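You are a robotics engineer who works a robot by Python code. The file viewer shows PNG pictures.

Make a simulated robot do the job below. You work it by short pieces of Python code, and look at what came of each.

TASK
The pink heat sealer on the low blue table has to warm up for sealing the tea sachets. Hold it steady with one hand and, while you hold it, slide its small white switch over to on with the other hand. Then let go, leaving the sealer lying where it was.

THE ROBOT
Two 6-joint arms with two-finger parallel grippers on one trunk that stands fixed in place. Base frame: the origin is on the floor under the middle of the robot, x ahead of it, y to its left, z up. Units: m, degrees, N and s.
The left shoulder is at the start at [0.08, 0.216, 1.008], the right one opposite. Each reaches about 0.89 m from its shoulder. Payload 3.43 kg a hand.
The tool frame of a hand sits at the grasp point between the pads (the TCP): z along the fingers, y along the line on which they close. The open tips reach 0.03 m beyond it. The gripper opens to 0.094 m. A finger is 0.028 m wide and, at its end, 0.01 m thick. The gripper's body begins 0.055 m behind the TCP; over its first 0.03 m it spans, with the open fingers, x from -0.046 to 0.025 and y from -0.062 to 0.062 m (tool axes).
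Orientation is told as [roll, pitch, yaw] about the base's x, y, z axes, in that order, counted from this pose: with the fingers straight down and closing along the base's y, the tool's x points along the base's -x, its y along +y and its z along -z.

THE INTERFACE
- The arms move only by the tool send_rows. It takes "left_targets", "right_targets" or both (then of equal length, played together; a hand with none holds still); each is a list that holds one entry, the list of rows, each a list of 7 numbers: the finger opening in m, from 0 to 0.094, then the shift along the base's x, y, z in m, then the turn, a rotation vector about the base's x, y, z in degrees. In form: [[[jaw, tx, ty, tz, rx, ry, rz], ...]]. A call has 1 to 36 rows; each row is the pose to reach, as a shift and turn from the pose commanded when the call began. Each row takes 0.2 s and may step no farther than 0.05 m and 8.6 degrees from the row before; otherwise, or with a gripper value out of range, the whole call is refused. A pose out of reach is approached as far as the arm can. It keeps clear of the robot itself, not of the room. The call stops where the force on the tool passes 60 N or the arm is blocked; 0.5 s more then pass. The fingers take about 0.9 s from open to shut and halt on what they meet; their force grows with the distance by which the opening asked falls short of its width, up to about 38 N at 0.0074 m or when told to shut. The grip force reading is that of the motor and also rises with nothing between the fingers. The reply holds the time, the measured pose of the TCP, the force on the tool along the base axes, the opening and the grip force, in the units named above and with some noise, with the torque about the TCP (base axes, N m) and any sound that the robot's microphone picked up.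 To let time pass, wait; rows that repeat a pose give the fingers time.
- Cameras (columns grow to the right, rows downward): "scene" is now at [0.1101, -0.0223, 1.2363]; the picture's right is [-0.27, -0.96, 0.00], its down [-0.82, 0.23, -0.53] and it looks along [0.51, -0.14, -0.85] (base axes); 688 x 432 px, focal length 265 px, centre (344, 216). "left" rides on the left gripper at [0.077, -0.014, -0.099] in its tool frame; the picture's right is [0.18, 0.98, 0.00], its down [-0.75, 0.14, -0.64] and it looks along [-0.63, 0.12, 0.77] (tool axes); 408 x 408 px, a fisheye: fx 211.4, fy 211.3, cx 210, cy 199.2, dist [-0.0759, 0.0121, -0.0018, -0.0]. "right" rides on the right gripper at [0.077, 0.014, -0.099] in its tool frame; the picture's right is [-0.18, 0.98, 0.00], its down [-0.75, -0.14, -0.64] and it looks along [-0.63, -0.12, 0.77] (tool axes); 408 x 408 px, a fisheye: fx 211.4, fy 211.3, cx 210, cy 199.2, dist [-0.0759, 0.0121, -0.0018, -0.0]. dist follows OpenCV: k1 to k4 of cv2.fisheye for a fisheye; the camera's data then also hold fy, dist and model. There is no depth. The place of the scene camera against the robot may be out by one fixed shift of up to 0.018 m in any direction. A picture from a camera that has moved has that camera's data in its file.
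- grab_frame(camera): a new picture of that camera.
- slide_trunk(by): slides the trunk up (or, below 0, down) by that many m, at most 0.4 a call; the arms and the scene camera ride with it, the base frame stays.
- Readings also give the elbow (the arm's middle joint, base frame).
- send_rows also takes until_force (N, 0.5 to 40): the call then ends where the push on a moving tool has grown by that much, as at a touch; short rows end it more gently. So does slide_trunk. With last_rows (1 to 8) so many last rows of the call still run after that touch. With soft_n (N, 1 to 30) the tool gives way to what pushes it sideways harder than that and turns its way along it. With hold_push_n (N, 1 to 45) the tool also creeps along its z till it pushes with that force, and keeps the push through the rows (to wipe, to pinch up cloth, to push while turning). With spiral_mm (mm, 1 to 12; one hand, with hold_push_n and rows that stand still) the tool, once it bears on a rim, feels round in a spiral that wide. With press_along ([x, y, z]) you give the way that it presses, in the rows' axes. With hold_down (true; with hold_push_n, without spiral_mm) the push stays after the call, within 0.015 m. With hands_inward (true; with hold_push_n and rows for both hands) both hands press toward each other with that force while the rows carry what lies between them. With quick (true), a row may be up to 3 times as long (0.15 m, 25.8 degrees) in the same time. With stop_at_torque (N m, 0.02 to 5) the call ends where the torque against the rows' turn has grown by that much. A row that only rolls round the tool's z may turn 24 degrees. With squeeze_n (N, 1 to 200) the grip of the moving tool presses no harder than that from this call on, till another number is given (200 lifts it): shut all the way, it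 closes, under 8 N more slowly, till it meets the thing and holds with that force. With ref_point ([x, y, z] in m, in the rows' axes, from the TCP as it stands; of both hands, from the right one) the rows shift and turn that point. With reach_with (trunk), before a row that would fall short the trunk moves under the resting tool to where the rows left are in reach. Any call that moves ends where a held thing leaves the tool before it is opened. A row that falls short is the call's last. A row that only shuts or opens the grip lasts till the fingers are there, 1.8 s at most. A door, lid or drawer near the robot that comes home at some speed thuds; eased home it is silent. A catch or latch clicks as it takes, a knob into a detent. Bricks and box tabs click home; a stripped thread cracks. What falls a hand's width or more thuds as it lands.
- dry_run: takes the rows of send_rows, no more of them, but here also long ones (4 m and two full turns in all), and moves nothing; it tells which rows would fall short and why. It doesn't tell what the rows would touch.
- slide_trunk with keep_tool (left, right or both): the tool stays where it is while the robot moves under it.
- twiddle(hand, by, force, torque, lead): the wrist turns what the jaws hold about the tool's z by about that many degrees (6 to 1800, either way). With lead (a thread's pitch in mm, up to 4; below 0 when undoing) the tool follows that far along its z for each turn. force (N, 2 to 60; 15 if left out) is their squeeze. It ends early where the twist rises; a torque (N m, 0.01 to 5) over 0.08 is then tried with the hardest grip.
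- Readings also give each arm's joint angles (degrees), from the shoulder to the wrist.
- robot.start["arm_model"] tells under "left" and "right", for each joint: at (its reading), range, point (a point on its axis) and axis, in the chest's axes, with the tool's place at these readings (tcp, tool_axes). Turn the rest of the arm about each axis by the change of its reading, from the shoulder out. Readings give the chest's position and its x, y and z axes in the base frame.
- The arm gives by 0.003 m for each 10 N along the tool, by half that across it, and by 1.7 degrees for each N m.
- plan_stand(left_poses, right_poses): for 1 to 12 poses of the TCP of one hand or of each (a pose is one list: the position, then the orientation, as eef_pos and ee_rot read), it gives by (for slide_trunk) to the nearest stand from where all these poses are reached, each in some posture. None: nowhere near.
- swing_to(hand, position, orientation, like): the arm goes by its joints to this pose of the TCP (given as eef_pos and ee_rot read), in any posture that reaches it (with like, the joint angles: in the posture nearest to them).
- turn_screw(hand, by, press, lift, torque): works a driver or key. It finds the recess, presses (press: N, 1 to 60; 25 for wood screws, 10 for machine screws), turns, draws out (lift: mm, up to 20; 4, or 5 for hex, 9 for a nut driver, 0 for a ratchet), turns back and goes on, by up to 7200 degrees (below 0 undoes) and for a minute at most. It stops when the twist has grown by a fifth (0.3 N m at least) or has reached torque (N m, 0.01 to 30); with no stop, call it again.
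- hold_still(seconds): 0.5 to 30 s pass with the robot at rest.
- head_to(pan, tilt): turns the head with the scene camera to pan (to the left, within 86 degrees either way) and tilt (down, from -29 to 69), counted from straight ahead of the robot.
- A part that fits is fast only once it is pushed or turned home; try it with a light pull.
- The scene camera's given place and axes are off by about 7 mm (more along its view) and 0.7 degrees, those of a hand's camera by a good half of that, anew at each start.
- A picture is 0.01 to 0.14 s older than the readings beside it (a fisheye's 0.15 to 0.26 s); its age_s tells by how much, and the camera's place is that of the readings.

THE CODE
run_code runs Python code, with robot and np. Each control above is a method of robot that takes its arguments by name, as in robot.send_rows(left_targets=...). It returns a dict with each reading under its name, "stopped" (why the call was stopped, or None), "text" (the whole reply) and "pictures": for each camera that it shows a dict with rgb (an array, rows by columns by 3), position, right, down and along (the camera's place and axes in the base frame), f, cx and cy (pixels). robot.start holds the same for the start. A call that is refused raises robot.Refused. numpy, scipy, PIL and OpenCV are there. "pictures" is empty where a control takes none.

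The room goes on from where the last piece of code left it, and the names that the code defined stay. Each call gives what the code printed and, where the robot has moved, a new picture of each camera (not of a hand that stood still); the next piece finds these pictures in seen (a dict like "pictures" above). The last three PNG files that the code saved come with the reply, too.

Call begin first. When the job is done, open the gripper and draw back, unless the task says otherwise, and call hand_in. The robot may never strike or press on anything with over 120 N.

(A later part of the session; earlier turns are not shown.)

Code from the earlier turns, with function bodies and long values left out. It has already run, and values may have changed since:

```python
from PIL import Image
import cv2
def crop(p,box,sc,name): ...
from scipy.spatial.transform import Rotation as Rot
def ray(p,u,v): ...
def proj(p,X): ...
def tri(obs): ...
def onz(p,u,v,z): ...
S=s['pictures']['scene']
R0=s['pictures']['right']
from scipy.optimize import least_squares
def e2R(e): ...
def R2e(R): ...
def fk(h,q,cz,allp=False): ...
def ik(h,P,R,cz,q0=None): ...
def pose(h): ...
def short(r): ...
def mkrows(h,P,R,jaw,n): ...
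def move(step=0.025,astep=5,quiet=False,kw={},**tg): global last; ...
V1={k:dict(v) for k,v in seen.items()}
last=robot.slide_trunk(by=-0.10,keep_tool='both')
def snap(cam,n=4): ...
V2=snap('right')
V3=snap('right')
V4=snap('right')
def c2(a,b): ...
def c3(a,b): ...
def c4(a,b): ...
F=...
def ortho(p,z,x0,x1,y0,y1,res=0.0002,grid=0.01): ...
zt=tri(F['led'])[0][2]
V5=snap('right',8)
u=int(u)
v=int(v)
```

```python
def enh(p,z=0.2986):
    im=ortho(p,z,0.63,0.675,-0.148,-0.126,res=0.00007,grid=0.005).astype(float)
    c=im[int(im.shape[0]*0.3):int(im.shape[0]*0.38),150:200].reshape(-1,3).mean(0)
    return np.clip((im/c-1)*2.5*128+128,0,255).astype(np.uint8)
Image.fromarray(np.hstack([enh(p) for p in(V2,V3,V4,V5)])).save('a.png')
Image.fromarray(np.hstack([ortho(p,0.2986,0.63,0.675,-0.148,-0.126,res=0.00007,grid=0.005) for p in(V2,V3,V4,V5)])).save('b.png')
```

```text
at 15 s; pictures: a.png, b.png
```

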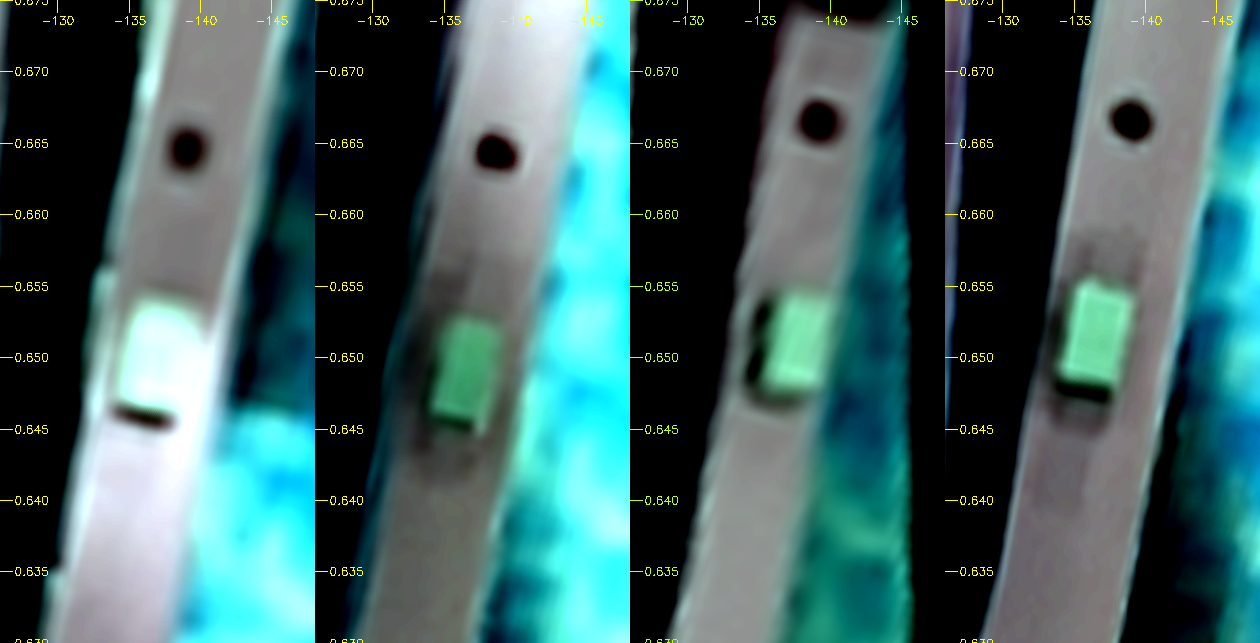

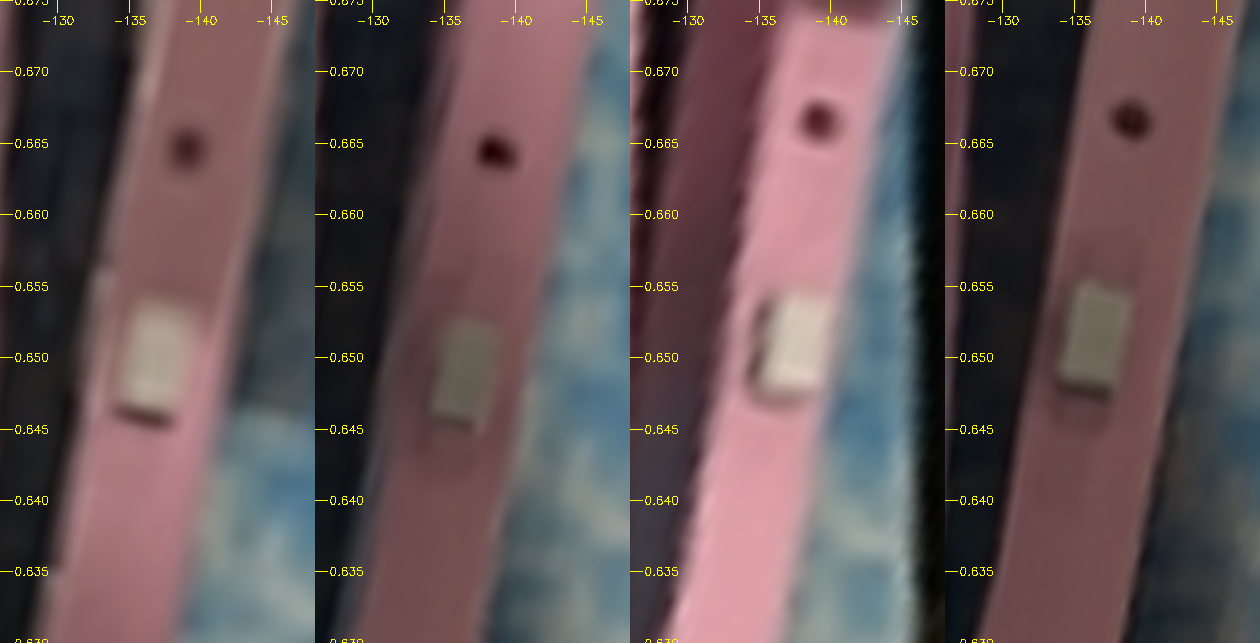

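```python
def ony(p,u,v,y):
    o,d=ray(p,u,v);return o+d*(y-o[1])/d[1]
cordR0=[(340,338),(350,300),(366,260),(362,215),(335,180),(300,160),(230,168),(170,195),(130,270)]
for a,b in cordR0:
    print([ony(R0,250+a/5,80+b/5,y) for y in(-0.12,-0.10)])
# epipolar overlay on V1 right and left
ims=[]
for P in (V1['right'],V1['left']):
    im=cv2.resize(P['rgb'],None,fx=4,fy=4,interpolation=cv2.INTER_CUBIC)
    for a,b in cordR0:
        for y,col in((-0.12,(255,0,0)),(-0.10,(0,255,0)),(-0.08,(0,0,255))):
            u,v=proj(P,ony(R0,250+a/5,80+b/5,y))[0];cv2.circle(im,(int(u*4+2),int(v*4+2)),3,col,-1)
    ims.append(im)
Image.fromarray(np.hstack([ims[0][80:680,700:1200],ims[1][80:680,100:600]])).save('a.png')
def Rz(a): return Rot.from_euler('z',a,degrees=True).as_matrix()
def Rx(a): return Rot.from_euler('x',a,degrees=True).as_matrix()
for cz in(0.72,0.68):
  for pit in(-45,-55):
    q,e=ik('right',np.array([0.597,-0.123,0.308]),e2R([0,pit,-6.4]),cz,last['right_joint angles']);print('R',cz,pit,q,e,fk('right',q,cz,True)[2][3],fk('right',q,cz,True)[2][5])
  for phi in(8,12,16,20):
    RL=Rz(-10)@Rx(-phi)@e2R([0,0,-90])
    tip=np.array([0.665,-0.147,0.302]);P=tip-0.03*RL[:,2]
    q,e=ik('left',P,RL,cz,last['left_joint angles']);print('L',cz,phi,q,e,fk('left',q,cz,True)[2][3],fk('left',q,cz,True)[2][5])
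print(RL)
```

```text
[array([ 0.6062, -0.12  ,  0.2834]), array([ 0.6272, -0.1   ,  0.2457])]
[array([ 0.5846, -0.12  ,  0.2906]), array([ 0.6033, -0.1   ,  0.2536])]
[array([ 0.5609, -0.12  ,  0.303 ]), array([ 0.5772, -0.1   ,  0.2673])]
[array([ 0.5434, -0.12  ,  0.298 ]), array([ 0.5579, -0.1   ,  0.2618])]
[array([ 0.5373, -0.12  ,  0.2728]), array([ 0.5511, -0.1   ,  0.234 ])]
[array([ 0.5399, -0.12  ,  0.2372]), array([ 0.5541, -0.1   ,  0.1948])]
[array([ 0.5732, -0.12  ,  0.1469]), array([ 0.5908, -0.1   ,  0.0953])]
[array([ 0.6273, -0.12  ,  0.036 ]), array([ 0.6504, -0.1   , -0.0271])]
[array([ 0.7284, -0.12  , -0.0766]), array([ 0.7619, -0.1   , -0.1512])]
R 0.72 -45 [-16.3   7.2   0.  105.9 -16.7 -71.2  22. ] 0.0 [ 0.1587 -0.1925  0.3624] [ 0.4531 -0.1065  0.453 ]
R 0.72 -55 [-17.6   2.9   0.  106.1 -23.  -58.6  26.8] 0.0 [ 0.1326 -0.1989  0.3572] [ 0.4303 -0.1044  0.4257]
L 0.72 8 [-29.3  68.8   0.   12.5   7.7 -76.3 -72.1] 12.29 [0.3862 0.0438 0.6207] [ 0.655  -0.1071  0.5362]
L 0.72 12 [-28.   68.6   0.   12.5  11.6 -75.7 -74.2] 9.29 [0.3897 0.051  0.6195] [ 0.6617 -0.0937  0.5339]
L 0.72 16 [-26.7  68.2   0.   12.5  15.7 -75.1 -76.5] 6.8 [0.3927 0.0583 0.617 ] [ 0.6674 -0.0798  0.5293]
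L 0.72 20 [-25.4  67.7   0.   12.5  19.9 -74.6 -78.9] 4.85 [0.3954 0.0659 0.614 ] [ 0.6724 -0.0657  0.5235]
R 0.68 -45 [-16.3   9.3   0.  110.8 -16.2 -77.9  19.9] 0.0 [ 0.1711 -0.1889  0.3256] [ 0.4527 -0.1066  0.4529]
R 0.68 -55 [-17.6   4.6   0.  111.5 -21.5 -65.2  23.7] 0.0 [ 0.1428 -0.1957  0.319 ] [ 0.4301 -0.1045  0.4255]
L 0.68 8 [-29.2  72.2   0.   12.5   7.6 -81.  -71.6] 5.53 [0.3909 0.0418 0.6017] [ 0.664  -0.1108  0.5356]
L 0.68 12 [-27.9  71.9   0.   12.5  11.6 -80.4 -73.6] 2.39 [0.3944 0.0491 0.5998] [ 0.6706 -0.0971  0.5321]
L 0.68 16 [-26.6  69.7   0.   16.4  15.5 -81.7 -75. ] 0.0 [0.3953 0.0578 0.5862] [ 0.6763 -0.083   0.5278]
L 0.68 20 [-25.3  65.6   0.   24.   19.4 -84.5 -75.7] 0.0 [0.3921 0.0681 0.5612] [ 0.6789 -0.0675  0.5221]
[[ 0.1632  0.9848 -0.0594]
 [ 0.9254 -0.1736 -0.3368]
 [-0.342  -0.     -0.9397]]
at 15 s; pictures: a.png
```

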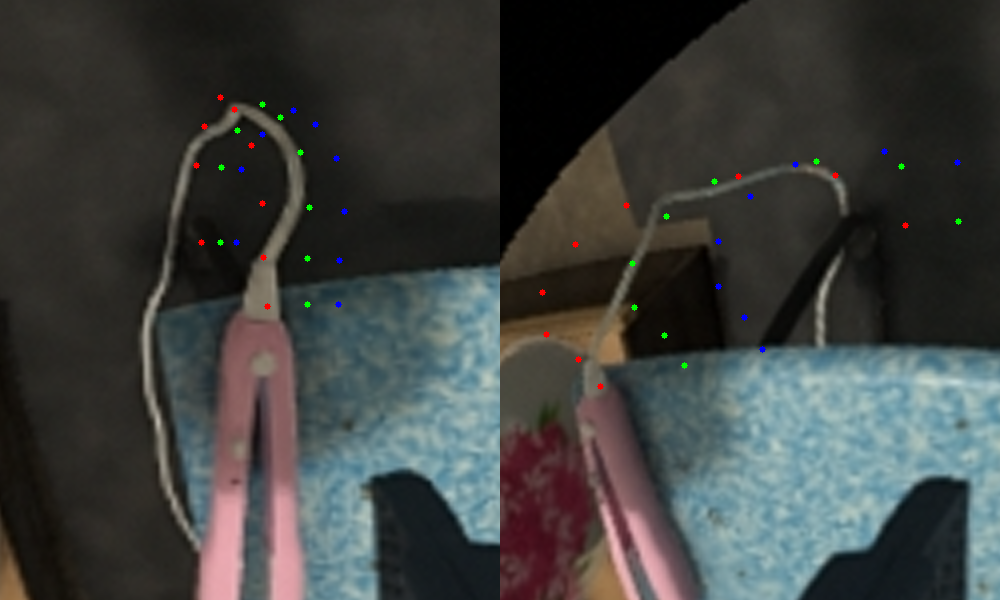

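```python
S2=seen['scene']
print('base front',tri([(S,370,332),(S2,375,315)]))
RR=e2R([0,-52,-6.4])
move(right=([0.62,-0.135,0.39],e2R([0,-40,-3])),quiet=True)
move(right=([0.53,-0.116,0.375],RR))
print(robot.dry_run(right_targets=[mkrows('right',[0.597,-0.123,0.308],RR,0.05,4)])['text'])
last=robot.slide_trunk(by=-0.04,keep_tool='both');short(last)
print(robot.dry_run(right_targets=[mkrows('right',[0.597,-0.123,0.308],RR,0.05,4)])['text'])
```

```text
base front (array([ 0.2443, -0.1588,  0.1369]), [0.004802804729127637, 0.004802804729127565])
left [0.5797, 0.15, 0.3883] [0.3, -25.1, 0.0] F [0.7, -0.8, 0.0] T [-0.03, -0.02, 0.01] w 0.0941 0.0 q [-9.3, 19.2, 0.0, 111.8, -4.5, -106.1, 7.1]
right [0.5323, -0.117, 0.3763] [-0.4, -51.9, -6.2] F [0.1, 0.5, -0.6] T [0.01, 0.01, 0.01] w 0.0941 0.1 q [-21.9, -1.4, 0.0, 124.5, -22.8, -76.1, 24.1]
stopped None ['t: 17.9', "right joints allow a turn about the tool's z of: [140.0, -190.0]", 'chest position: [-0.0007, -0.0001, 0.7235]']
every row is in reach
left [0.58, 0.15, 0.3885] [0.3, -25.2, 0.0] F [-0.8, -0.6, 0.5] T [0.01, 0.02, -0.04] w 0.0941 0.1 q [-9.3, 22.1, 0.0, 113.8, -4.6, -111.0, 6.7]
right [0.5327, -0.1171, 0.3761] [-0.4, -51.8, -6.2] F [0.4, 0.3, -0.3] T [-0.02, -0.01, 0.0] w 0.0941 0.1 q [-21.9, 1.2, 0.0, 127.8, -22.2, -81.6, 21.7]
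stopped None ['t: 19.1', 'right hand out of reach, approached as far as the arm can: row 1', 'chest position: [0.002, -0.0002, 0.6942]']
every row is in reach
at 19 s; pictures: scene, right
```

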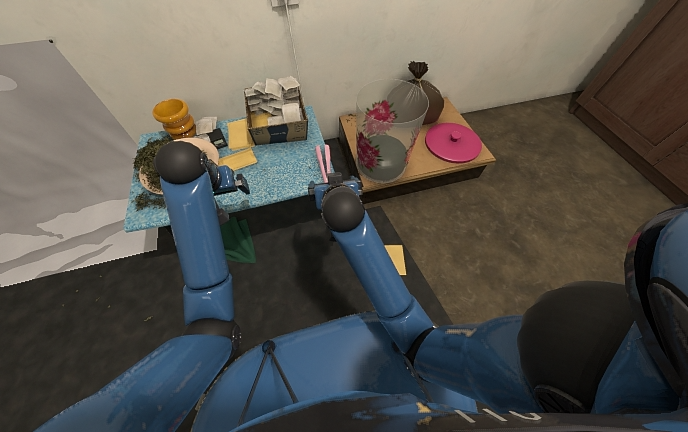

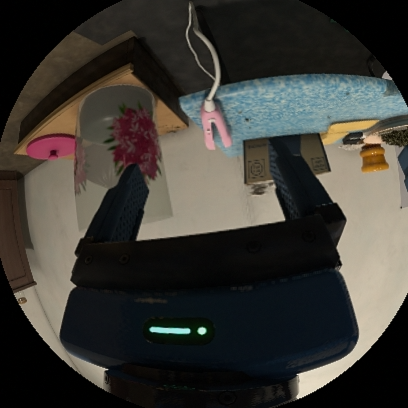

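```python
V6=snap('right')
RL=Rz(-10)@Rx(-16)@e2R([0,0,-90])
print(robot.dry_run(left_targets=[mkrows('left',[0.645,-0.04,0.37],RL,0.094,12)])['text'])
move(left=([0.645,-0.04,0.37],RL));robot.hold_still(seconds=0.5)
L1=snap('left')
```

```text
every row is in reach
left [0.6424, -0.0399, 0.3693] [-0.3, -15.6, -99.9] F [0.3, -0.3, 0.4] T [-0.02, 0.02, 0.02] w 0.0941 0.2 q [-19.4, 49.3, 0.0, 62.2, 16.4, -108.4, -75.0]
right [0.5327, -0.117, 0.3758] [-0.4, -51.7, -6.1] F [-0.6, 0.5, -0.1] T [-0.01, -0.01, 0.0] w 0.0941 0.1 q [-21.9, 1.1, 0.0, 127.7, -22.2, -81.5, 21.8]
stopped None ['t: 23.7', "left joints allow a turn about the tool's z of: [90.0, -240.0]", 'chest position: [0.002, -0.0002, 0.6941]']
at 24 s; pictures: scene, left
```

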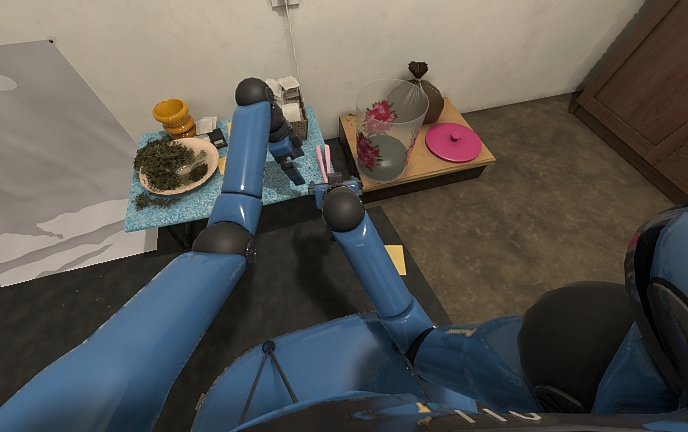

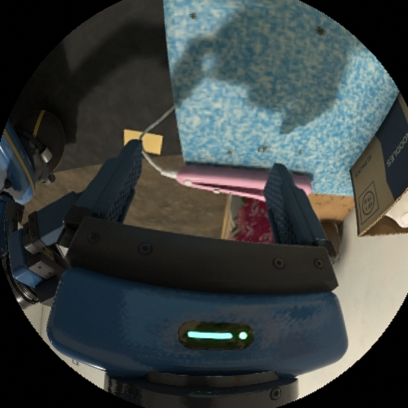

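```python
move(left=([0.655,-0.125,0.37],RL,0.094));robot.hold_still(seconds=0.5)
L2=snap('left');crop(L2,(130,50,340,200),5,'a.png')
move(left=([0.655,-0.125,0.36],RL,0.018));last=robot.hold_still(seconds=1.2);short(last)
L3=snap('left');crop(L3,(130,50,340,200),5,'b.png')
V7=snap('right');crop(V7,(130,60,300,240),5,'c.png')
```

```text
left [0.6565, -0.1252, 0.369] [0.1, -15.8, -100.2] F [-0.5, -0.4, -0.4] T [-0.05, -0.02, 0.0] w 0.0941 0.0 q [-26.0, 60.2, 0.0, 40.1, 15.2, -95.5, -72.0]
right [0.5327, -0.1171, 0.3758] [-0.4, -51.7, -6.1] F [-0.1, 0.2, 0.2] T [0.01, -0.01, -0.02] w 0.0941 0.1 q [-21.9, 1.1, 0.0, 127.7, -22.2, -81.5, 21.8]
stopped None ['t: 25.5', "left joints allow a turn about the tool's z of: [100.0, -240.0]", 'chest position: [0.002, -0.0002, 0.6942]']
left [0.6558, -0.1247, 0.3595] [0.1, -16.3, -100.0] F [-0.2, -0.4, -0.7] T [0.01, 0.01, -0.01] w 0.0208 0.1 q [-25.8, 59.6, 0.0, 39.6, 15.7, -94.4, -72.4]
right [0.5327, -0.1171, 0.3758] [-0.4, -51.7, -6.1] F [-0.5, -0.4, 0.5] T [0.01, 0.0, -0.05] w 0.0941 0.0 q [-21.9, 1.1, 0.0, 127.7, -22.2, -81.5, 21.8]
stopped None ['t: 27.3', "left joints allow a turn about the tool's z of: [100.0, -240.0]", 'chest position: [0.002, -0.0002, 0.6942]']
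left [0.6559, -0.1249, 0.3597] [0.2, -16.3, -100.0] F [0.3, -0.5, -0.4] T [-0.01, 0.0, 0.02] w 0.0181 0.0 q [-25.9, 59.6, 0.0, 39.6, 15.7, -94.4, -72.3]
right [0.5327, -0.1171, 0.3758] [-0.4, -51.7, -6.1] F [0.1, -0.8, 0.2] T [0.01, -0.01, 0.02] w 0.0941 0.1 q [-21.9, 1.1, 0.0, 127.7, -22.2, -81.5, 21.8]
stopped None ['t: 28.5', 'chest position: [0.002, -0.0002, 0.6942]']
at 28 s; pictures: scene, left, a.png, b.png, c.png
```

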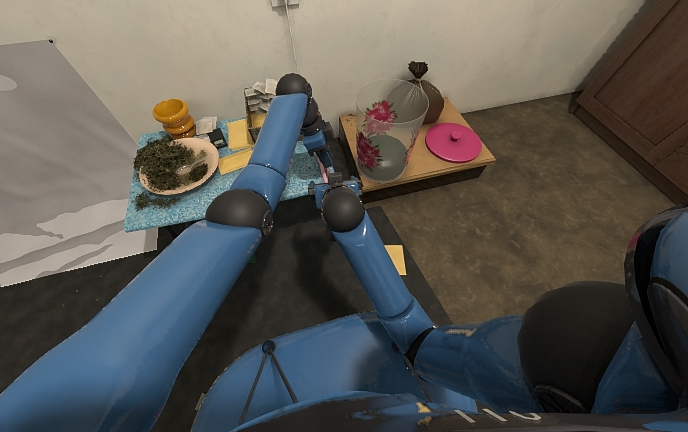

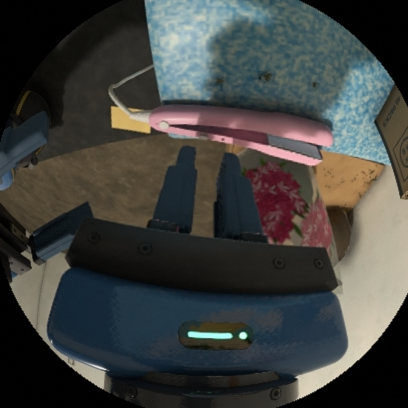

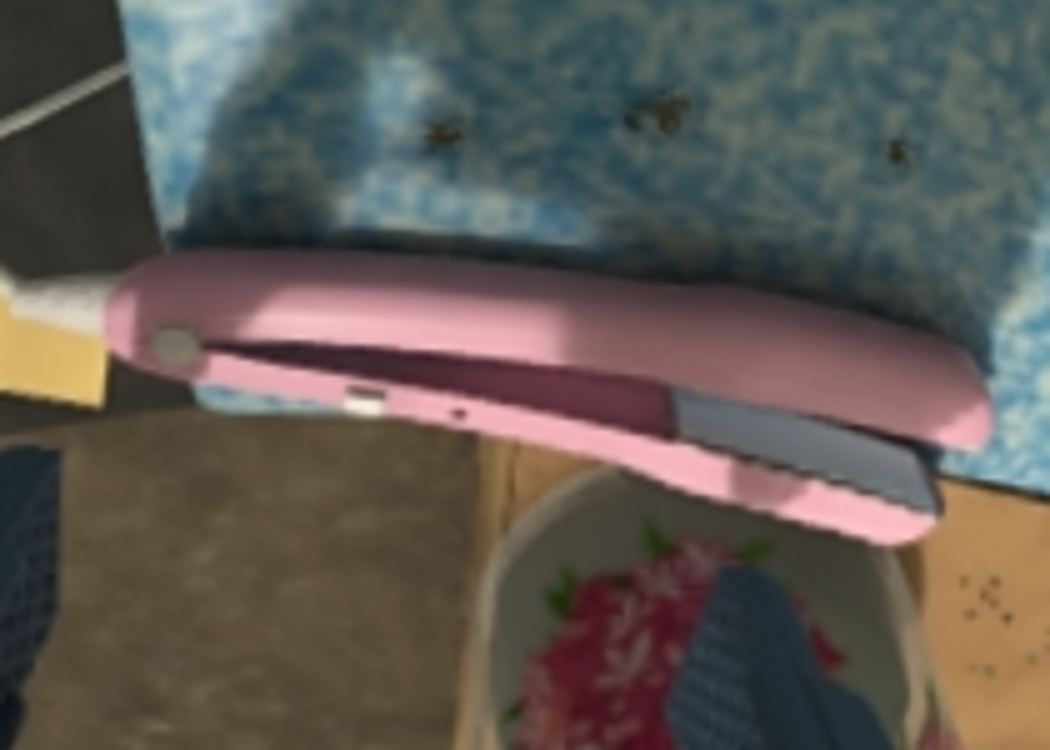

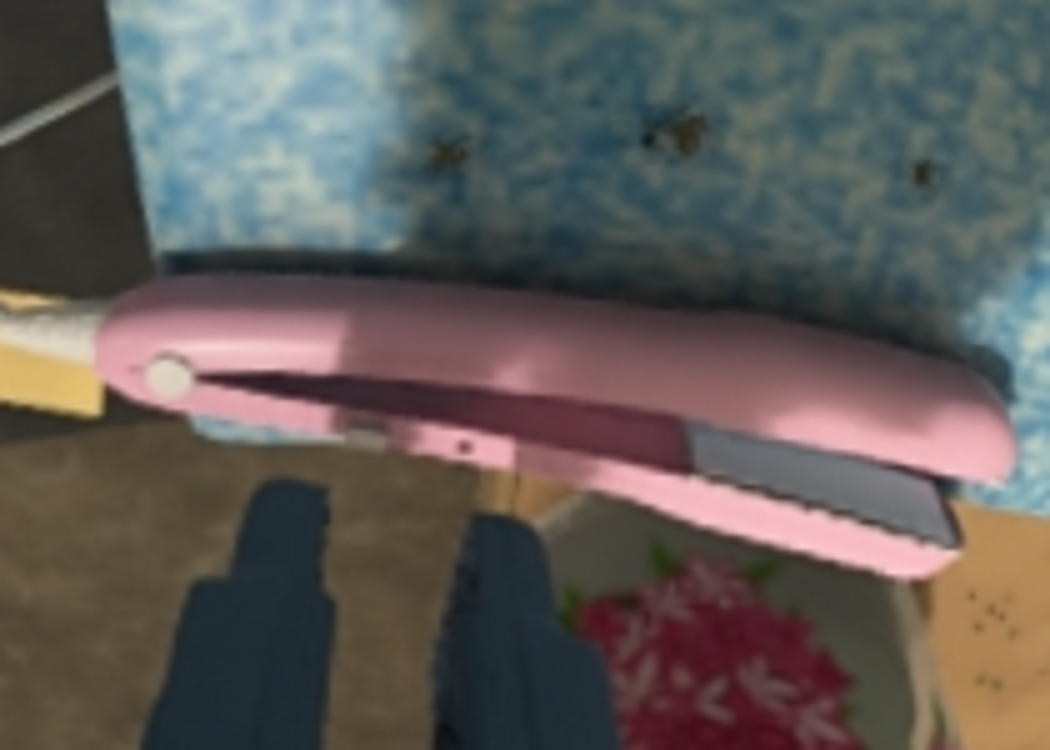

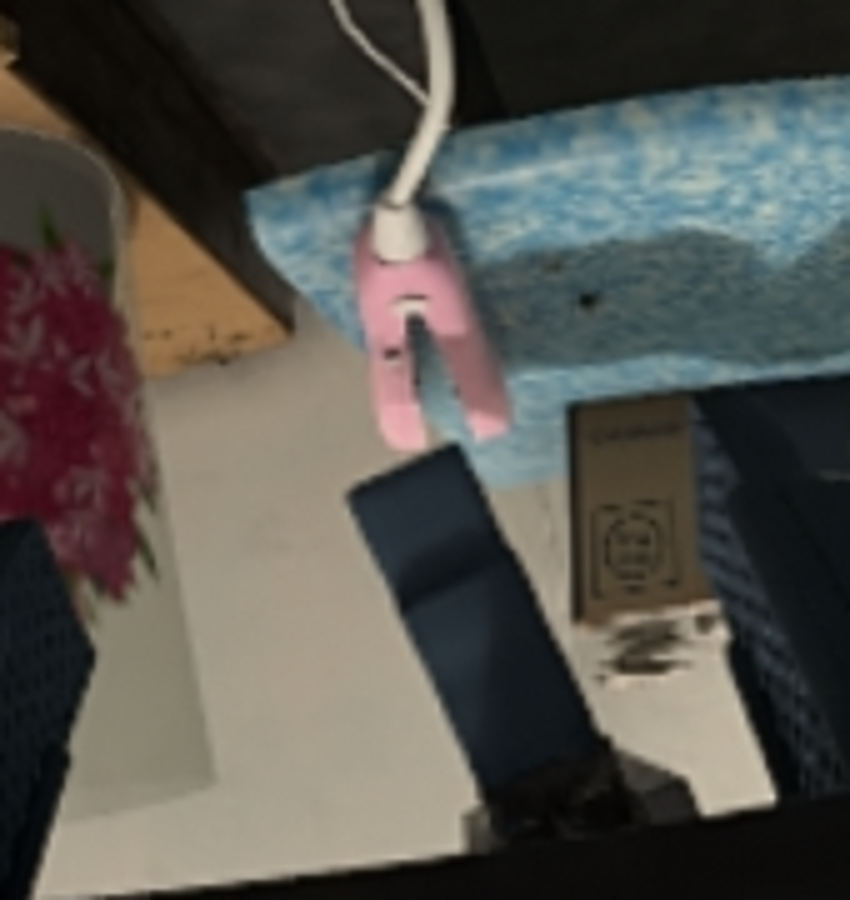

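```python
def cc(p,x0,y0,sc): return lambda a,b:(p,x0+a/sc-.5,y0+b/sc-.5)
c5=cc(V5,154,3,11);l2=cc(L2,130,50,5);l3=cc(L3,130,50,5);c7=cc(V7,130,60,5)
OB={k:[('right',)+o for o in v] for k,v in F.items()}
for k,o in dict(led=c5(468,708),sw=c5(458,478)).items(): OB[k].append(('right',)+o)
for k,o in dict(cap=c7(411,306),sw=c7(393,361),leaf1=c7(588,300)).items(): OB[k].append(('right',)+o)
for k,o in dict(cap=l2(176,345),led=l2(459,413),sw=l2(364,405),leaf1=l2(443,135),leaf2=l2(668,115),leaf3=l2(897,152)).items(): OB[k].append(('left',)+o)
for k,o in dict(cap=l3(170,376),led=l3(464,447),sw=l3(367,439),leaf1=l3(449,154),leaf2=l3(684,134),leaf3=l3(923,173)).items(): OB[k].append(('left',)+o)
PL,RLm=pose('left')
def tp(x,y,z): return PL+RLm@np.array([x,y,z])
FIX=[('left',l3(327,487),tp(.014,-.009,.03)),('left',l3(473,514),tp(.014,.009,.03)),('right',c7(457,442),tp(.014,-.011,.03)),('right',c7(347,496),tp(-.014,-.011,.03))]
def corr(p,c):
    A=np.stack([p['right'],p['down'],p['along']],1);q=dict(p)
    q['position']=p['position']+A@c[:3];B=A@Rot.from_rotvec(c[3:]).as_matrix()
    q['right'],q['down'],q['along']=B.T;return q
names=list(OB)
def res(x,wf=1):
    C={'right':x[:6],'left':x[6:12]};o=[]
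    for i,k in enumerate(names):
        for h,p,u,v in OB[k]: o+=list((proj(corr(p,C[h]),x[12+3*i:15+3*i])[0]-[u,v])/0.7)
    for h,(p,u,v),X in FIX: o+=list(wf*(proj(corr(p,C[h]),X)[0]-[u,v])/1.0)
    for h in C: o+=list(C[h][:3]/0.003)+list(C[h][3:]/0.005)
    return np.array(o)
x0=np.r_[np.zeros(12),np.concatenate([tri(F[k])[0] for k in names])]
for wf in(0,1):
    o=least_squares(res,x0,args=(wf,),x_scale=0.001)
    print(wf,'cost',o.cost,'R',o.x[:6],'L',o.x[6:12])
    for i,k in enumerate(names): print('  ',k,o.x[12+3*i:15+3*i])
    print(res(o.x)[-20:-12])
CAL={'right':o.x[:6],'left':o.x[6:12]};PT={k:o.x[12+3*i:15+3*i] for i,k in enumerate(names)}
print(o.fun.round(1))
```

```text
0 cost 76.17943993447265 R [ 0.0038 -0.0003 -0.0049  0.002  -0.0025  0.0083] L [-0.0029  0.002   0.0039  0.0001  0.0016 -0.003 ]
   cap [ 0.614  -0.1204  0.3016]
   led [ 0.6609 -0.1342  0.3024]
   sw [ 0.6453 -0.1318  0.3038]
   leaf1 [ 0.6558 -0.0885  0.287 ]
   leaf2 [ 0.6918 -0.0815  0.283 ]
   leaf3 [ 0.7319 -0.0798  0.2842]
[ 9.5257 -3.2677  6.3515 -4.0488  2.4053  0.9646  2.791   0.0379]
1 cost 94.84841827069647 R [ 0.0076  0.0033 -0.0027  0.0098 -0.0028  0.0067] L [ 0.0013  0.0003  0.0018 -0.      0.0022 -0.0086]
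   cap [ 0.6179 -0.1174  0.3024]
   led [ 0.6648 -0.1312  0.3025]
   sw [ 0.6492 -0.1288  0.3043]
   leaf1 [ 0.6594 -0.0854  0.2877]
   leaf2 [ 0.6952 -0.0784  0.2833]
   leaf3 [ 0.7352 -0.0766  0.2842]
[ 3.6019 -0.2827  0.2088 -1.1445 -0.6875 -0.7044 -0.4472 -1.5723]
[ 0.3  0.9 -1.4  1.2  0.2 -1.4  1.  -0.1 -0.5 -0.8 -0.2  0.2  0.9  1.1
  0.1  0.8 -0.5 -1.9 -0.2 -0.7 -0.  -0.2  0.7  0.9  0.8  1.1 -0.4  1.
 -0.  -1.9 -0.8 -0.5  1.5  0.2  0.1 -0.5  0.2  0.6  3.2  3.4  2.9  1.3
  0.3  0.4 -6.7 -5.3 -1.8  0.2 -1.4  1.8  0.8  1.5 -0.9  0.6 -0.9 -0.9
 -0.6 -1.3  0.2  0.   0.8  0.8  0.1  0.2 -1.  -1.5  0.2 -0.8  0.4  0.9
  3.6 -0.3  0.2 -1.1 -0.7 -0.7 -0.4 -1.6  2.5  1.1 -0.9  2.  -0.6  1.3
  0.4  0.1  0.6 -0.   0.4 -1.7]
at 28 s; pictures: none, as the robot has not moved
```

```python
OB['leaf1']=[o for o in OB['leaf1'] if o[1] is not V7]
for wf in(0,1):
    o=least_squares(res,x0,args=(wf,),x_scale=0.001,loss='soft_l1')
    print(wf,'cost',o.cost,'R',o.x[:6],'L',o.x[6:12])
    for i,k in enumerate(names): print('  ',k,o.x[12+3*i:15+3*i])
    print(res(o.x)[-20:-12])
CAL={'right':o.x[:6],'left':o.x[6:12]};PT={k:o.x[12+3*i:15+3*i] for i,k in enumerate(names)}
print(o.fun.round(1))
# right fingertip check
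PR,RRm=pose('right')
im=cv2.resize(V7['rgb'],None,fx=4,fy=4,interpolation=cv2.INTER_CUBIC);im=np.clip(im.astype(float)*1.6,0,255).astype(np.uint8)
for P,col in((V7,(255,0,0)),(corr(V7,CAL['right']),(0,255,0))):
  for y in(-.047,.047):
    for x in(-.014,.014):
        u,v=proj(P,PR+RRm@np.array([x,y,.03]))[0];cv2.circle(im,(int(u*4+2),int(v*4+2)),3,col,-1)
Image.fromarray(im[400:1000,350:1400]).save('a.png')
```

```text
0 cost 14.438932825553637 R [ 0.0023  0.0006 -0.0038 -0.0007  0.006   0.0222] L [-0.0004  0.0026  0.0008 -0.0001 -0.0003 -0.0007]
   cap [ 0.6157 -0.1198  0.3022]
   led [ 0.6631 -0.1342  0.3017]
   sw [ 0.6471 -0.1316  0.3038]
   leaf1 [ 0.659  -0.0888  0.2819]
   leaf2 [ 0.695  -0.0809  0.2818]
   leaf3 [ 0.736  -0.0793  0.2828]
[ 6.3725 -3.0691  2.7229 -4.0991  1.236  -0.6676  1.6732 -1.3026]
1 cost 21.359178069646006 R [ 0.0049  0.0007 -0.0026  0.0019  0.005   0.0181] L [ 0.0011  0.0007 -0.0005 -0.0001  0.     -0.005 ]
   cap [ 0.6169 -0.1177  0.3015]
   led [ 0.6644 -0.1321  0.3008]
   sw [ 0.6484 -0.1295  0.3031]
   leaf1 [ 0.6601 -0.0867  0.2805]
   leaf2 [ 0.6962 -0.0788  0.2803]
   leaf3 [ 0.7373 -0.077   0.2811]
[ 4.3257 -0.0056  0.5344 -1.0282 -0.5348 -0.3725 -0.245  -1.0054]
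[ 0.8  0.6 -0.8  0.8  0.1 -1.   0.3 -0.8 -0.4 -0.2  0.   0.7  0.7  1.
  0.1  1.6 -0.3 -0.9 -0.2 -1.  -0.4 -0.3  0.3  0.4  0.8  1.2 -0.3  1.6
 -0.1 -0.7 -0.1 -0.7  0.2 -0.7 -0.2 -0.2 -0.   0.6  0.3  0.1 -0.1  0.8
 -0.1 -1.1 -0.2 -0.5  0.2  0.6  0.4  0.6 -1.   1.   0.  -0.6 -0.6 -1.
  0.1  0.2  0.4  0.  -0.1  0.8 -0.1 -1.1  0.  -0.7  0.   0.8  4.3 -0.
  0.5 -1.  -0.5 -0.4 -0.2 -1.   1.6  0.2 -0.9  0.4  1.   3.6  0.4  0.2
 -0.2 -0.   0.  -1. ]
at 28 s; pictures: a.png
```

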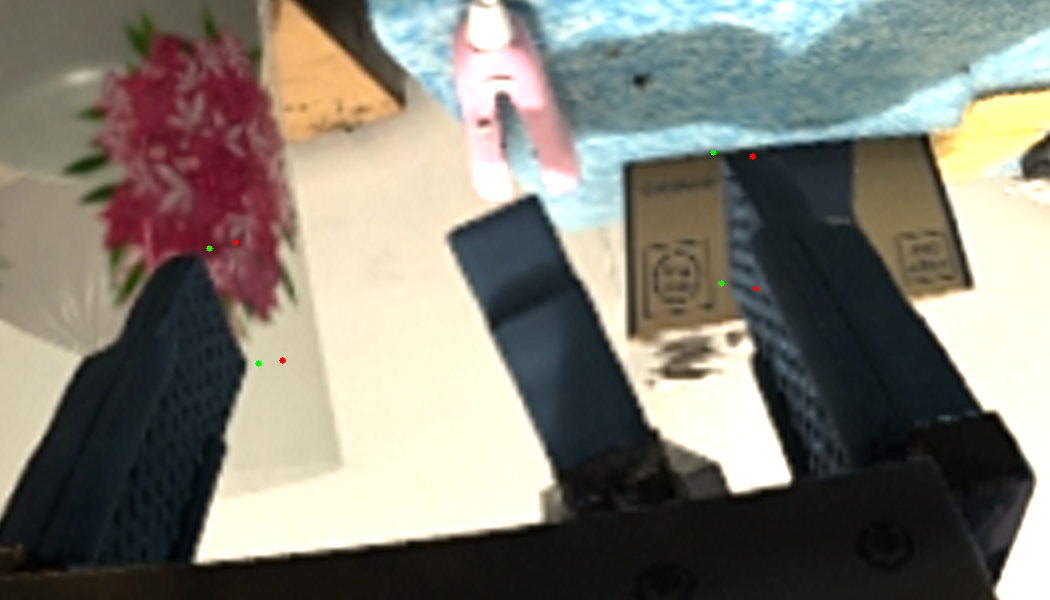

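```python
ct=lambda a,b:(V7,(350+a-2)/4,(400+b-2)/4)
FIX2=[('left',l3(327,487),PL,RLm,(.014,-.009)),('left',l3(473,514),PL,RLm,(.014,.009)),('right',c7(457,442),PL,RLm,(.014,-.010)),('right',c7(347,496),PL,RLm,(-.014,-.010)),
('right',ct(197,255),PR,RRm,(.014,-.047)),('right',ct(247,365),PR,RRm,(-.014,-.047)),('right',ct(724,154),PR,RRm,(.014,.047)),('right',ct(732,288),PR,RRm,(-.014,.047))]
def res2(x):
    C={'right':x[:6],'left':x[6:12]};o=[]
    for i,k in enumerate(names):
        for h,p,u,v in OB[k]: o+=list((proj(corr(p,C[h]),x[12+3*i:15+3*i])[0]-[u,v])/0.7)
    for h,(p,u,v),P,R,(a,b) in FIX2: o+=list((proj(corr(p,C[h]),P+R@np.array([a+np.sign(a)*x[-1],b+np.sign(b)*x[-3],.03+x[-2]]))[0]-[u,v])/0.8)
    for h in C: o+=list(C[h][:3]/0.003)+list(C[h][3:]/0.007)
    return np.r_[o,x[-3:]/0.002]
o=least_squares(res2,np.r_[o.x,0,0,0],x_scale=0.001,loss='soft_l1')
print('cost',o.cost,'R',o.x[:6],'L',o.x[6:12],'finger extra y,z,x',o.x[-3:])
CAL={'right':o.x[:6],'left':o.x[6:12]};PT={k:o.x[12+3*i:15+3*i] for i,k in enumerate(names)};FE=o.x[-3:]
print(PT);print(o.fun[-31:].round(1))
Image.fromarray(np.hstack([ortho(corr(p,CAL['right']),z,0.57,0.79,-0.165,-0.075) for p,z in((V2,0.291),(V3,0.291),(V3,0.280))])).save('a.png')
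```

```text
cost 19.390694741759315 R [ 0.0047  0.0013 -0.0022 -0.      0.0075  0.0176] L [ 0.0024  0.0019 -0.0014  0.0014 -0.0005 -0.0096] finger extra y,z,x [ 0.0015 -0.0025 -0.0001]
{'cap': array([ 0.6177, -0.1177,  0.3025]), 'led': array([ 0.6654, -0.1322,  0.3012]), 'sw': array([ 0.6493, -0.1296,  0.3037]), 'leaf1': array([ 0.6609, -0.0867,  0.2811]), 'leaf2': array([ 0.6972, -0.0787,  0.2806]), 'leaf3': array([ 0.7385, -0.0768,  0.2814])}
[ 0.7  0.3  1.4  0.1 -0.   0.6  0.4 -0.3  0.1 -0.8  0.1  0.6  0.  -0.3
 -0.2 -1.1  1.6  0.4 -0.7 -0.   1.1  2.5  0.8  0.6 -0.5  0.2 -0.1 -1.4
  0.7 -1.2 -0.1]
at 28 s; pictures: a.png
```

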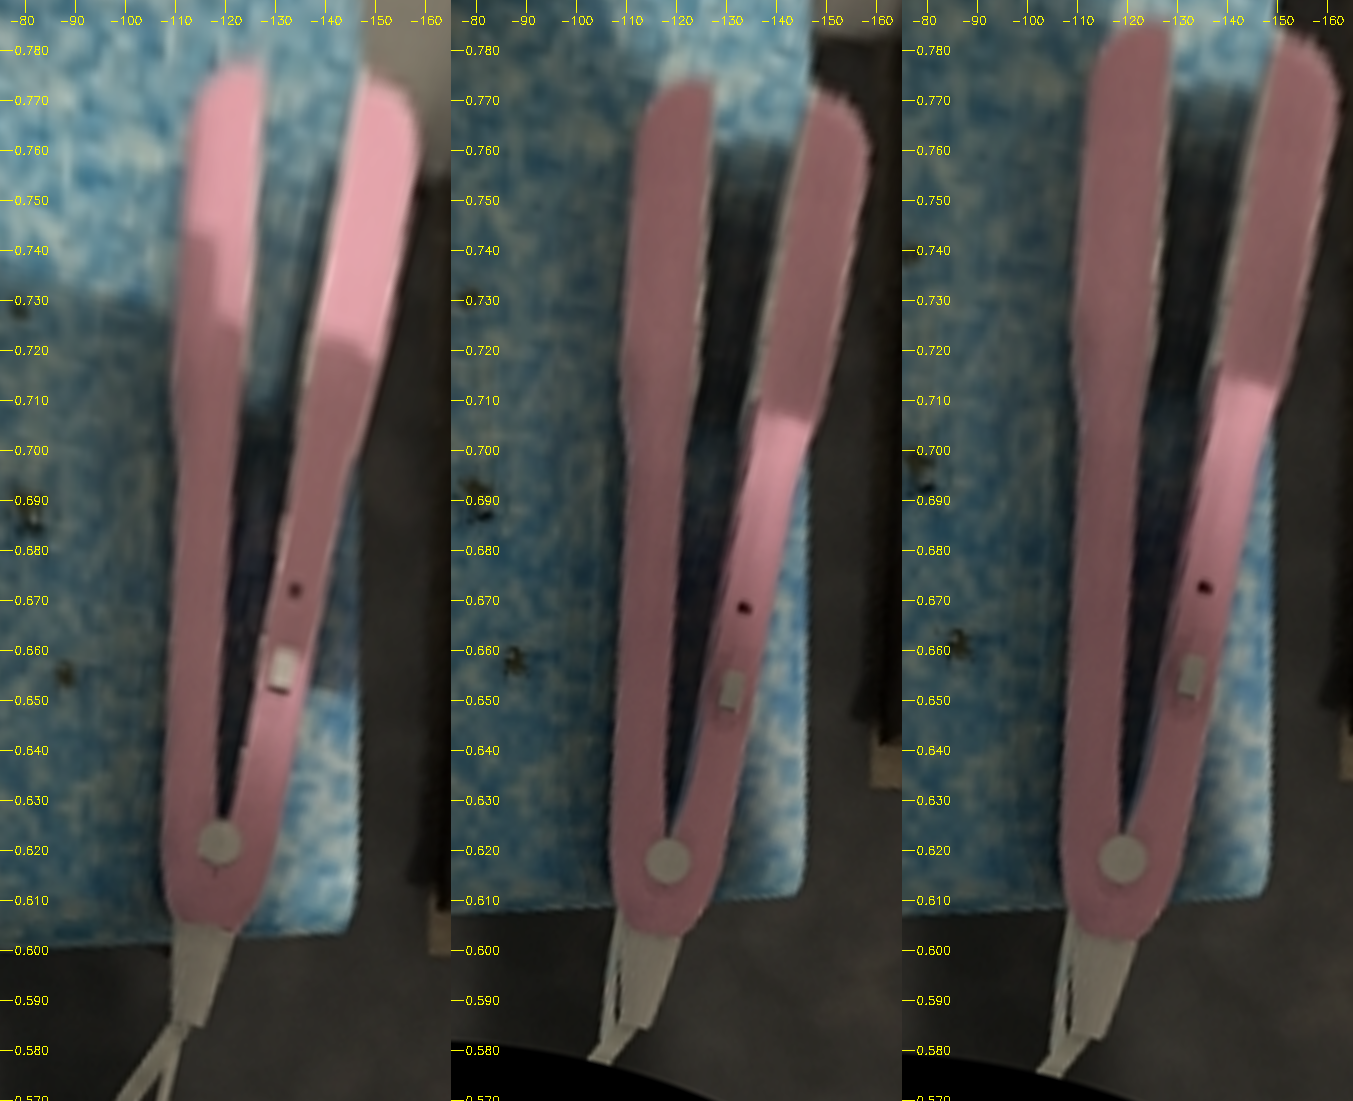

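```python
RR=e2R([0,-55,-7])
G=np.array([0.598,-0.1153,0.3115])
move(left=([0.67,-0.07,0.36],RL,0.06),quiet=True)
move(right=(G+[-0.012,0.0015,0.028],RR,0.045),step=0.012);last=robot.hold_still(seconds=0.8);short(last)
V8=snap('right');L4=snap('left')
def mark(p,h,pts,box,sc,name,gain=1.0):
    im=np.array(Image.fromarray(p['rgb']).crop(box).resize(((box[2]-box[0])*sc,(box[3]-box[1])*sc),Image.BICUBIC))
    im=np.clip(255*(im/255.)**(1/gain),0,255).astype(np.uint8)
    q=corr(p,CAL[h])
    for X in pts:
        u,v=proj(q,X)[0];cv2.circle(im,(int((u+.5-box[0])*sc),int((v+.5-box[1])*sc)),2,(0,255,0),-1)
    Image.fromarray(im).save(name)
mark(V8,'right',[PT['cap'],PT['sw']],(130,70,290,210),6,'a.png',1.3)
mark(L4,'left',[PT['cap'],PT['sw'],PT['led']],(50,90,250,240),5,'b.png',1.3)
```

```text
left [0.6711, -0.0691, 0.3601] [0.0, -16.1, -100.1] F [0.8, 0.3, 0.0] T [0.0, 0.01, -0.01] w 0.0593 0.1 q [-20.9, 57.0, 0.0, 44.9, 16.1, -98.4, -76.2]
right [0.586, -0.1136, 0.3398] [-0.3, -54.9, -6.8] F [0.0, 0.2, 0.2] T [0.01, 0.03, 0.01] w 0.0451 0.2 q [-20.0, 4.3, 0.0, 114.6, -23.7, -68.9, 25.2]
stopped None ['t: 31.2', "right joints allow a turn about the tool's z of: [140.0, -190.0]", 'chest position: [0.002, -0.0002, 0.6942]']
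left [0.6711, -0.0691, 0.3601] [0.0, -16.1, -100.1] F [0.1, -0.9, 0.3] T [-0.02, 0.0, -0.01] w 0.0593 0.0 q [-20.9, 57.0, 0.0, 44.9, 16.1, -98.4, -76.2]
right [0.5857, -0.1135, 0.34] [-0.3, -54.9, -6.8] F [0.2, 0.6, -0.1] T [-0.01, 0.02, 0.01] w 0.0451 0.0 q [-20.0, 4.3, 0.0, 114.7, -23.6, -68.9, 25.1]
stopped None ['t: 32.0', 'chest position: [0.002, -0.0002, 0.6942]']
at 32 s; pictures: scene, right, left, a.png, b.png
```

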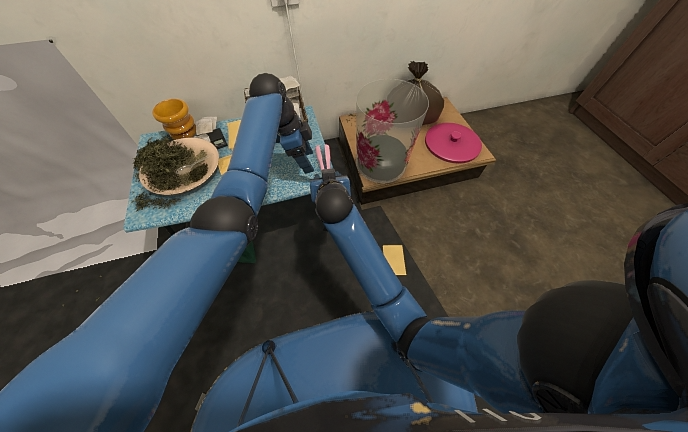

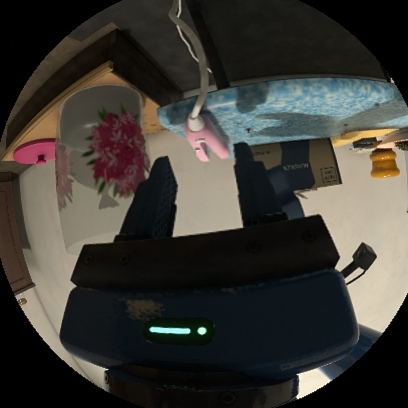

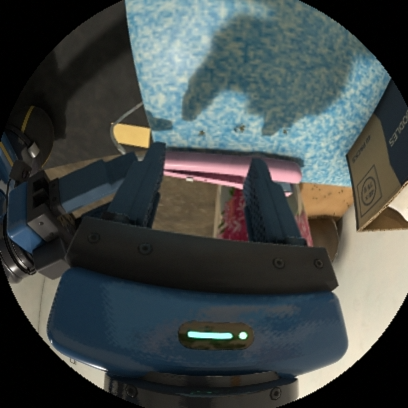

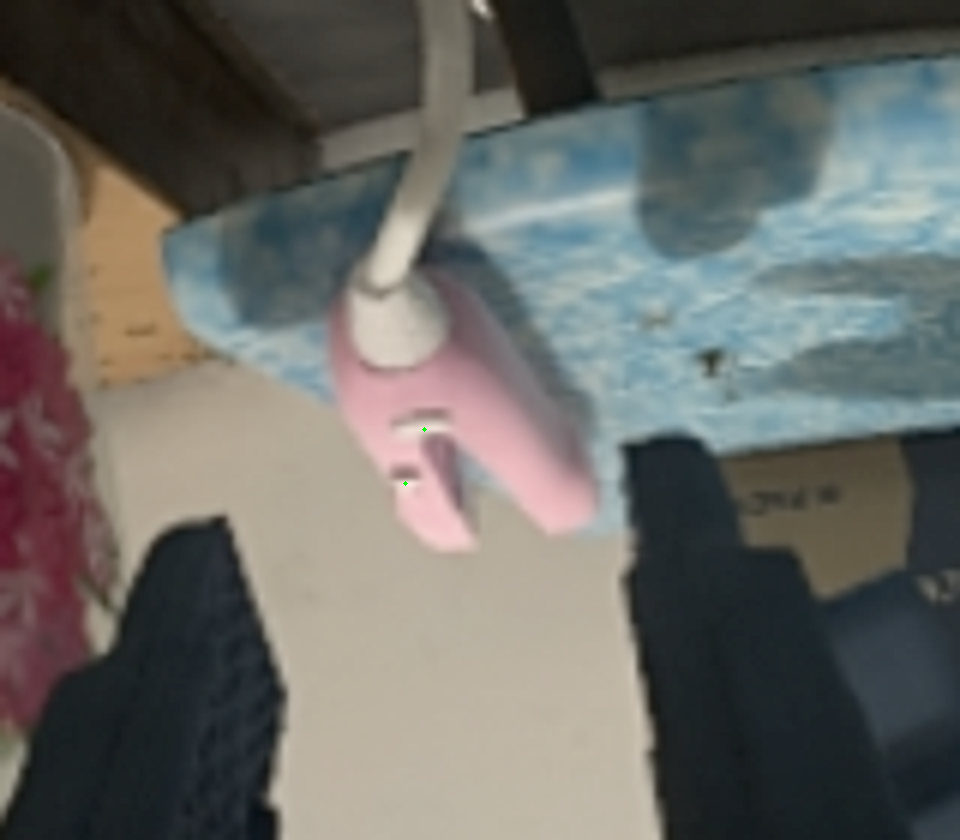

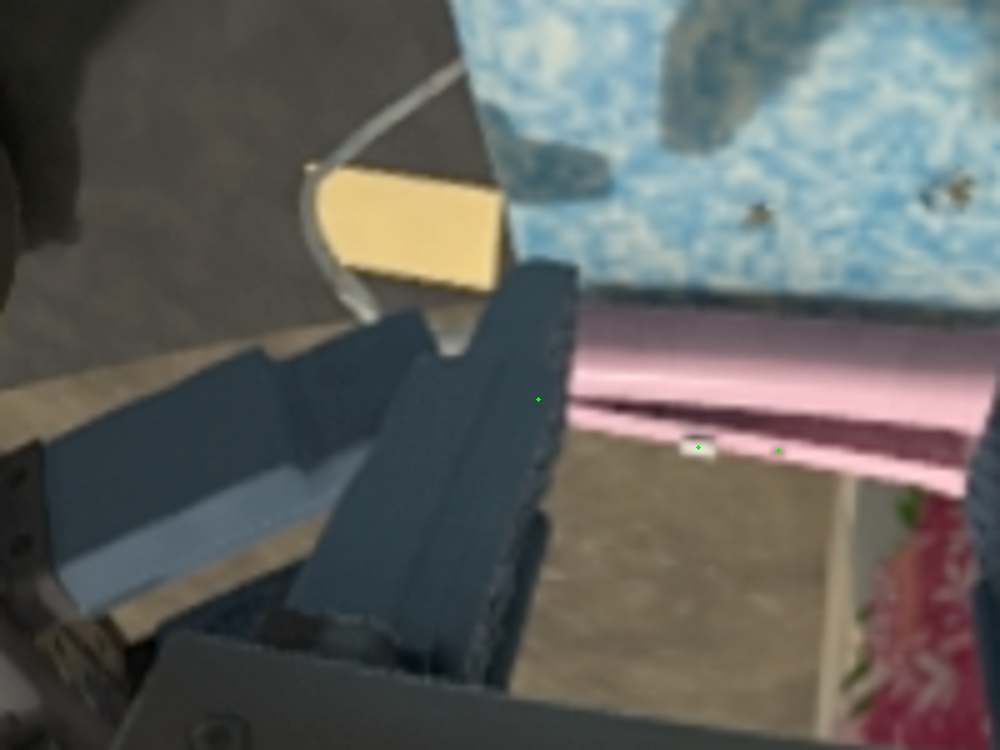

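```python
move(right=(G,RR,0.045),step=0.004,kw=dict(until_force=4));
move(left=([0.672,-0.125,0.36],RL,0.022));last=robot.hold_still(seconds=1.0);short(last)
V9=snap('right');L5=snap('left')
mark(V9,'right',[PT['cap'],PT['sw']],(130,90,290,230),6,'a.png',1.3)
mark(L5,'left',[PT['cap'],PT['sw'],PT['led']],(60,50,260,200),5,'b.png',1.3)
```

```text
left [0.6711, -0.0691, 0.3602] [0.0, -16.1, -100.1] F [0.6, 0.5, -0.7] T [0.04, -0.01, 0.01] w 0.0593 0.0 q [-20.9, 57.0, 0.0, 44.9, 16.1, -98.4, -76.2]
right [0.5973, -0.1148, 0.3117] [0.5, -55.0, -7.5] F [0.3, 0.1, 0.0] T [-0.01, -0.02, 0.02] w 0.0451 0.1 q [-18.9, 4.4, 0.0, 109.1, -23.5, -63.5, 26.8]
stopped None ['t: 34.1', "right joints allow a turn about the tool's z of: [140.0, -190.0]", 'chest position: [0.002, -0.0002, 0.6942]']
left [0.67, -0.1249, 0.3615] [0.0, -16.1, -100.1] F [1.0, 0.0, -1.1] T [-0.01, -0.02, 0.01] w 0.0215 0.0 q [-25.4, 65.3, 0.0, 28.2, 15.6, -89.1, -74.3]
right [0.5974, -0.1147, 0.3117] [0.5, -55.0, -7.4] F [-0.3, 0.7, 0.4] T [0.0, -0.02, 0.01] w 0.0451 0.0 q [-18.9, 4.4, 0.0, 109.1, -23.5, -63.5, 26.8]
stopped None ['t: 35.1', "left joints allow a turn about the tool's z of: [90.0, -240.0]", 'chest position: [0.002, -0.0003, 0.6941]']
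left [0.6704, -0.1254, 0.3618] [0.0, -16.1, -100.1] F [0.8, -0.5, 1.1] T [0.02, -0.04, -0.02] w 0.0215 0.0 q [-25.4, 65.1, 0.0, 28.5, 15.6, -89.2, -74.2]
right [0.5974, -0.1147, 0.3117] [0.5, -55.0, -7.4] F [-1.7, -1.0, 0.7] T [-0.04, -0.01, 0.01] w 0.0451 0.1 q [-18.9, 4.4, 0.0, 109.1, -23.5, -63.5, 26.8]
stopped None ['t: 36.1', 'chest position: [0.002, -0.0002, 0.6942]']
at 36 s; pictures: scene, right, left, a.png, b.png
```

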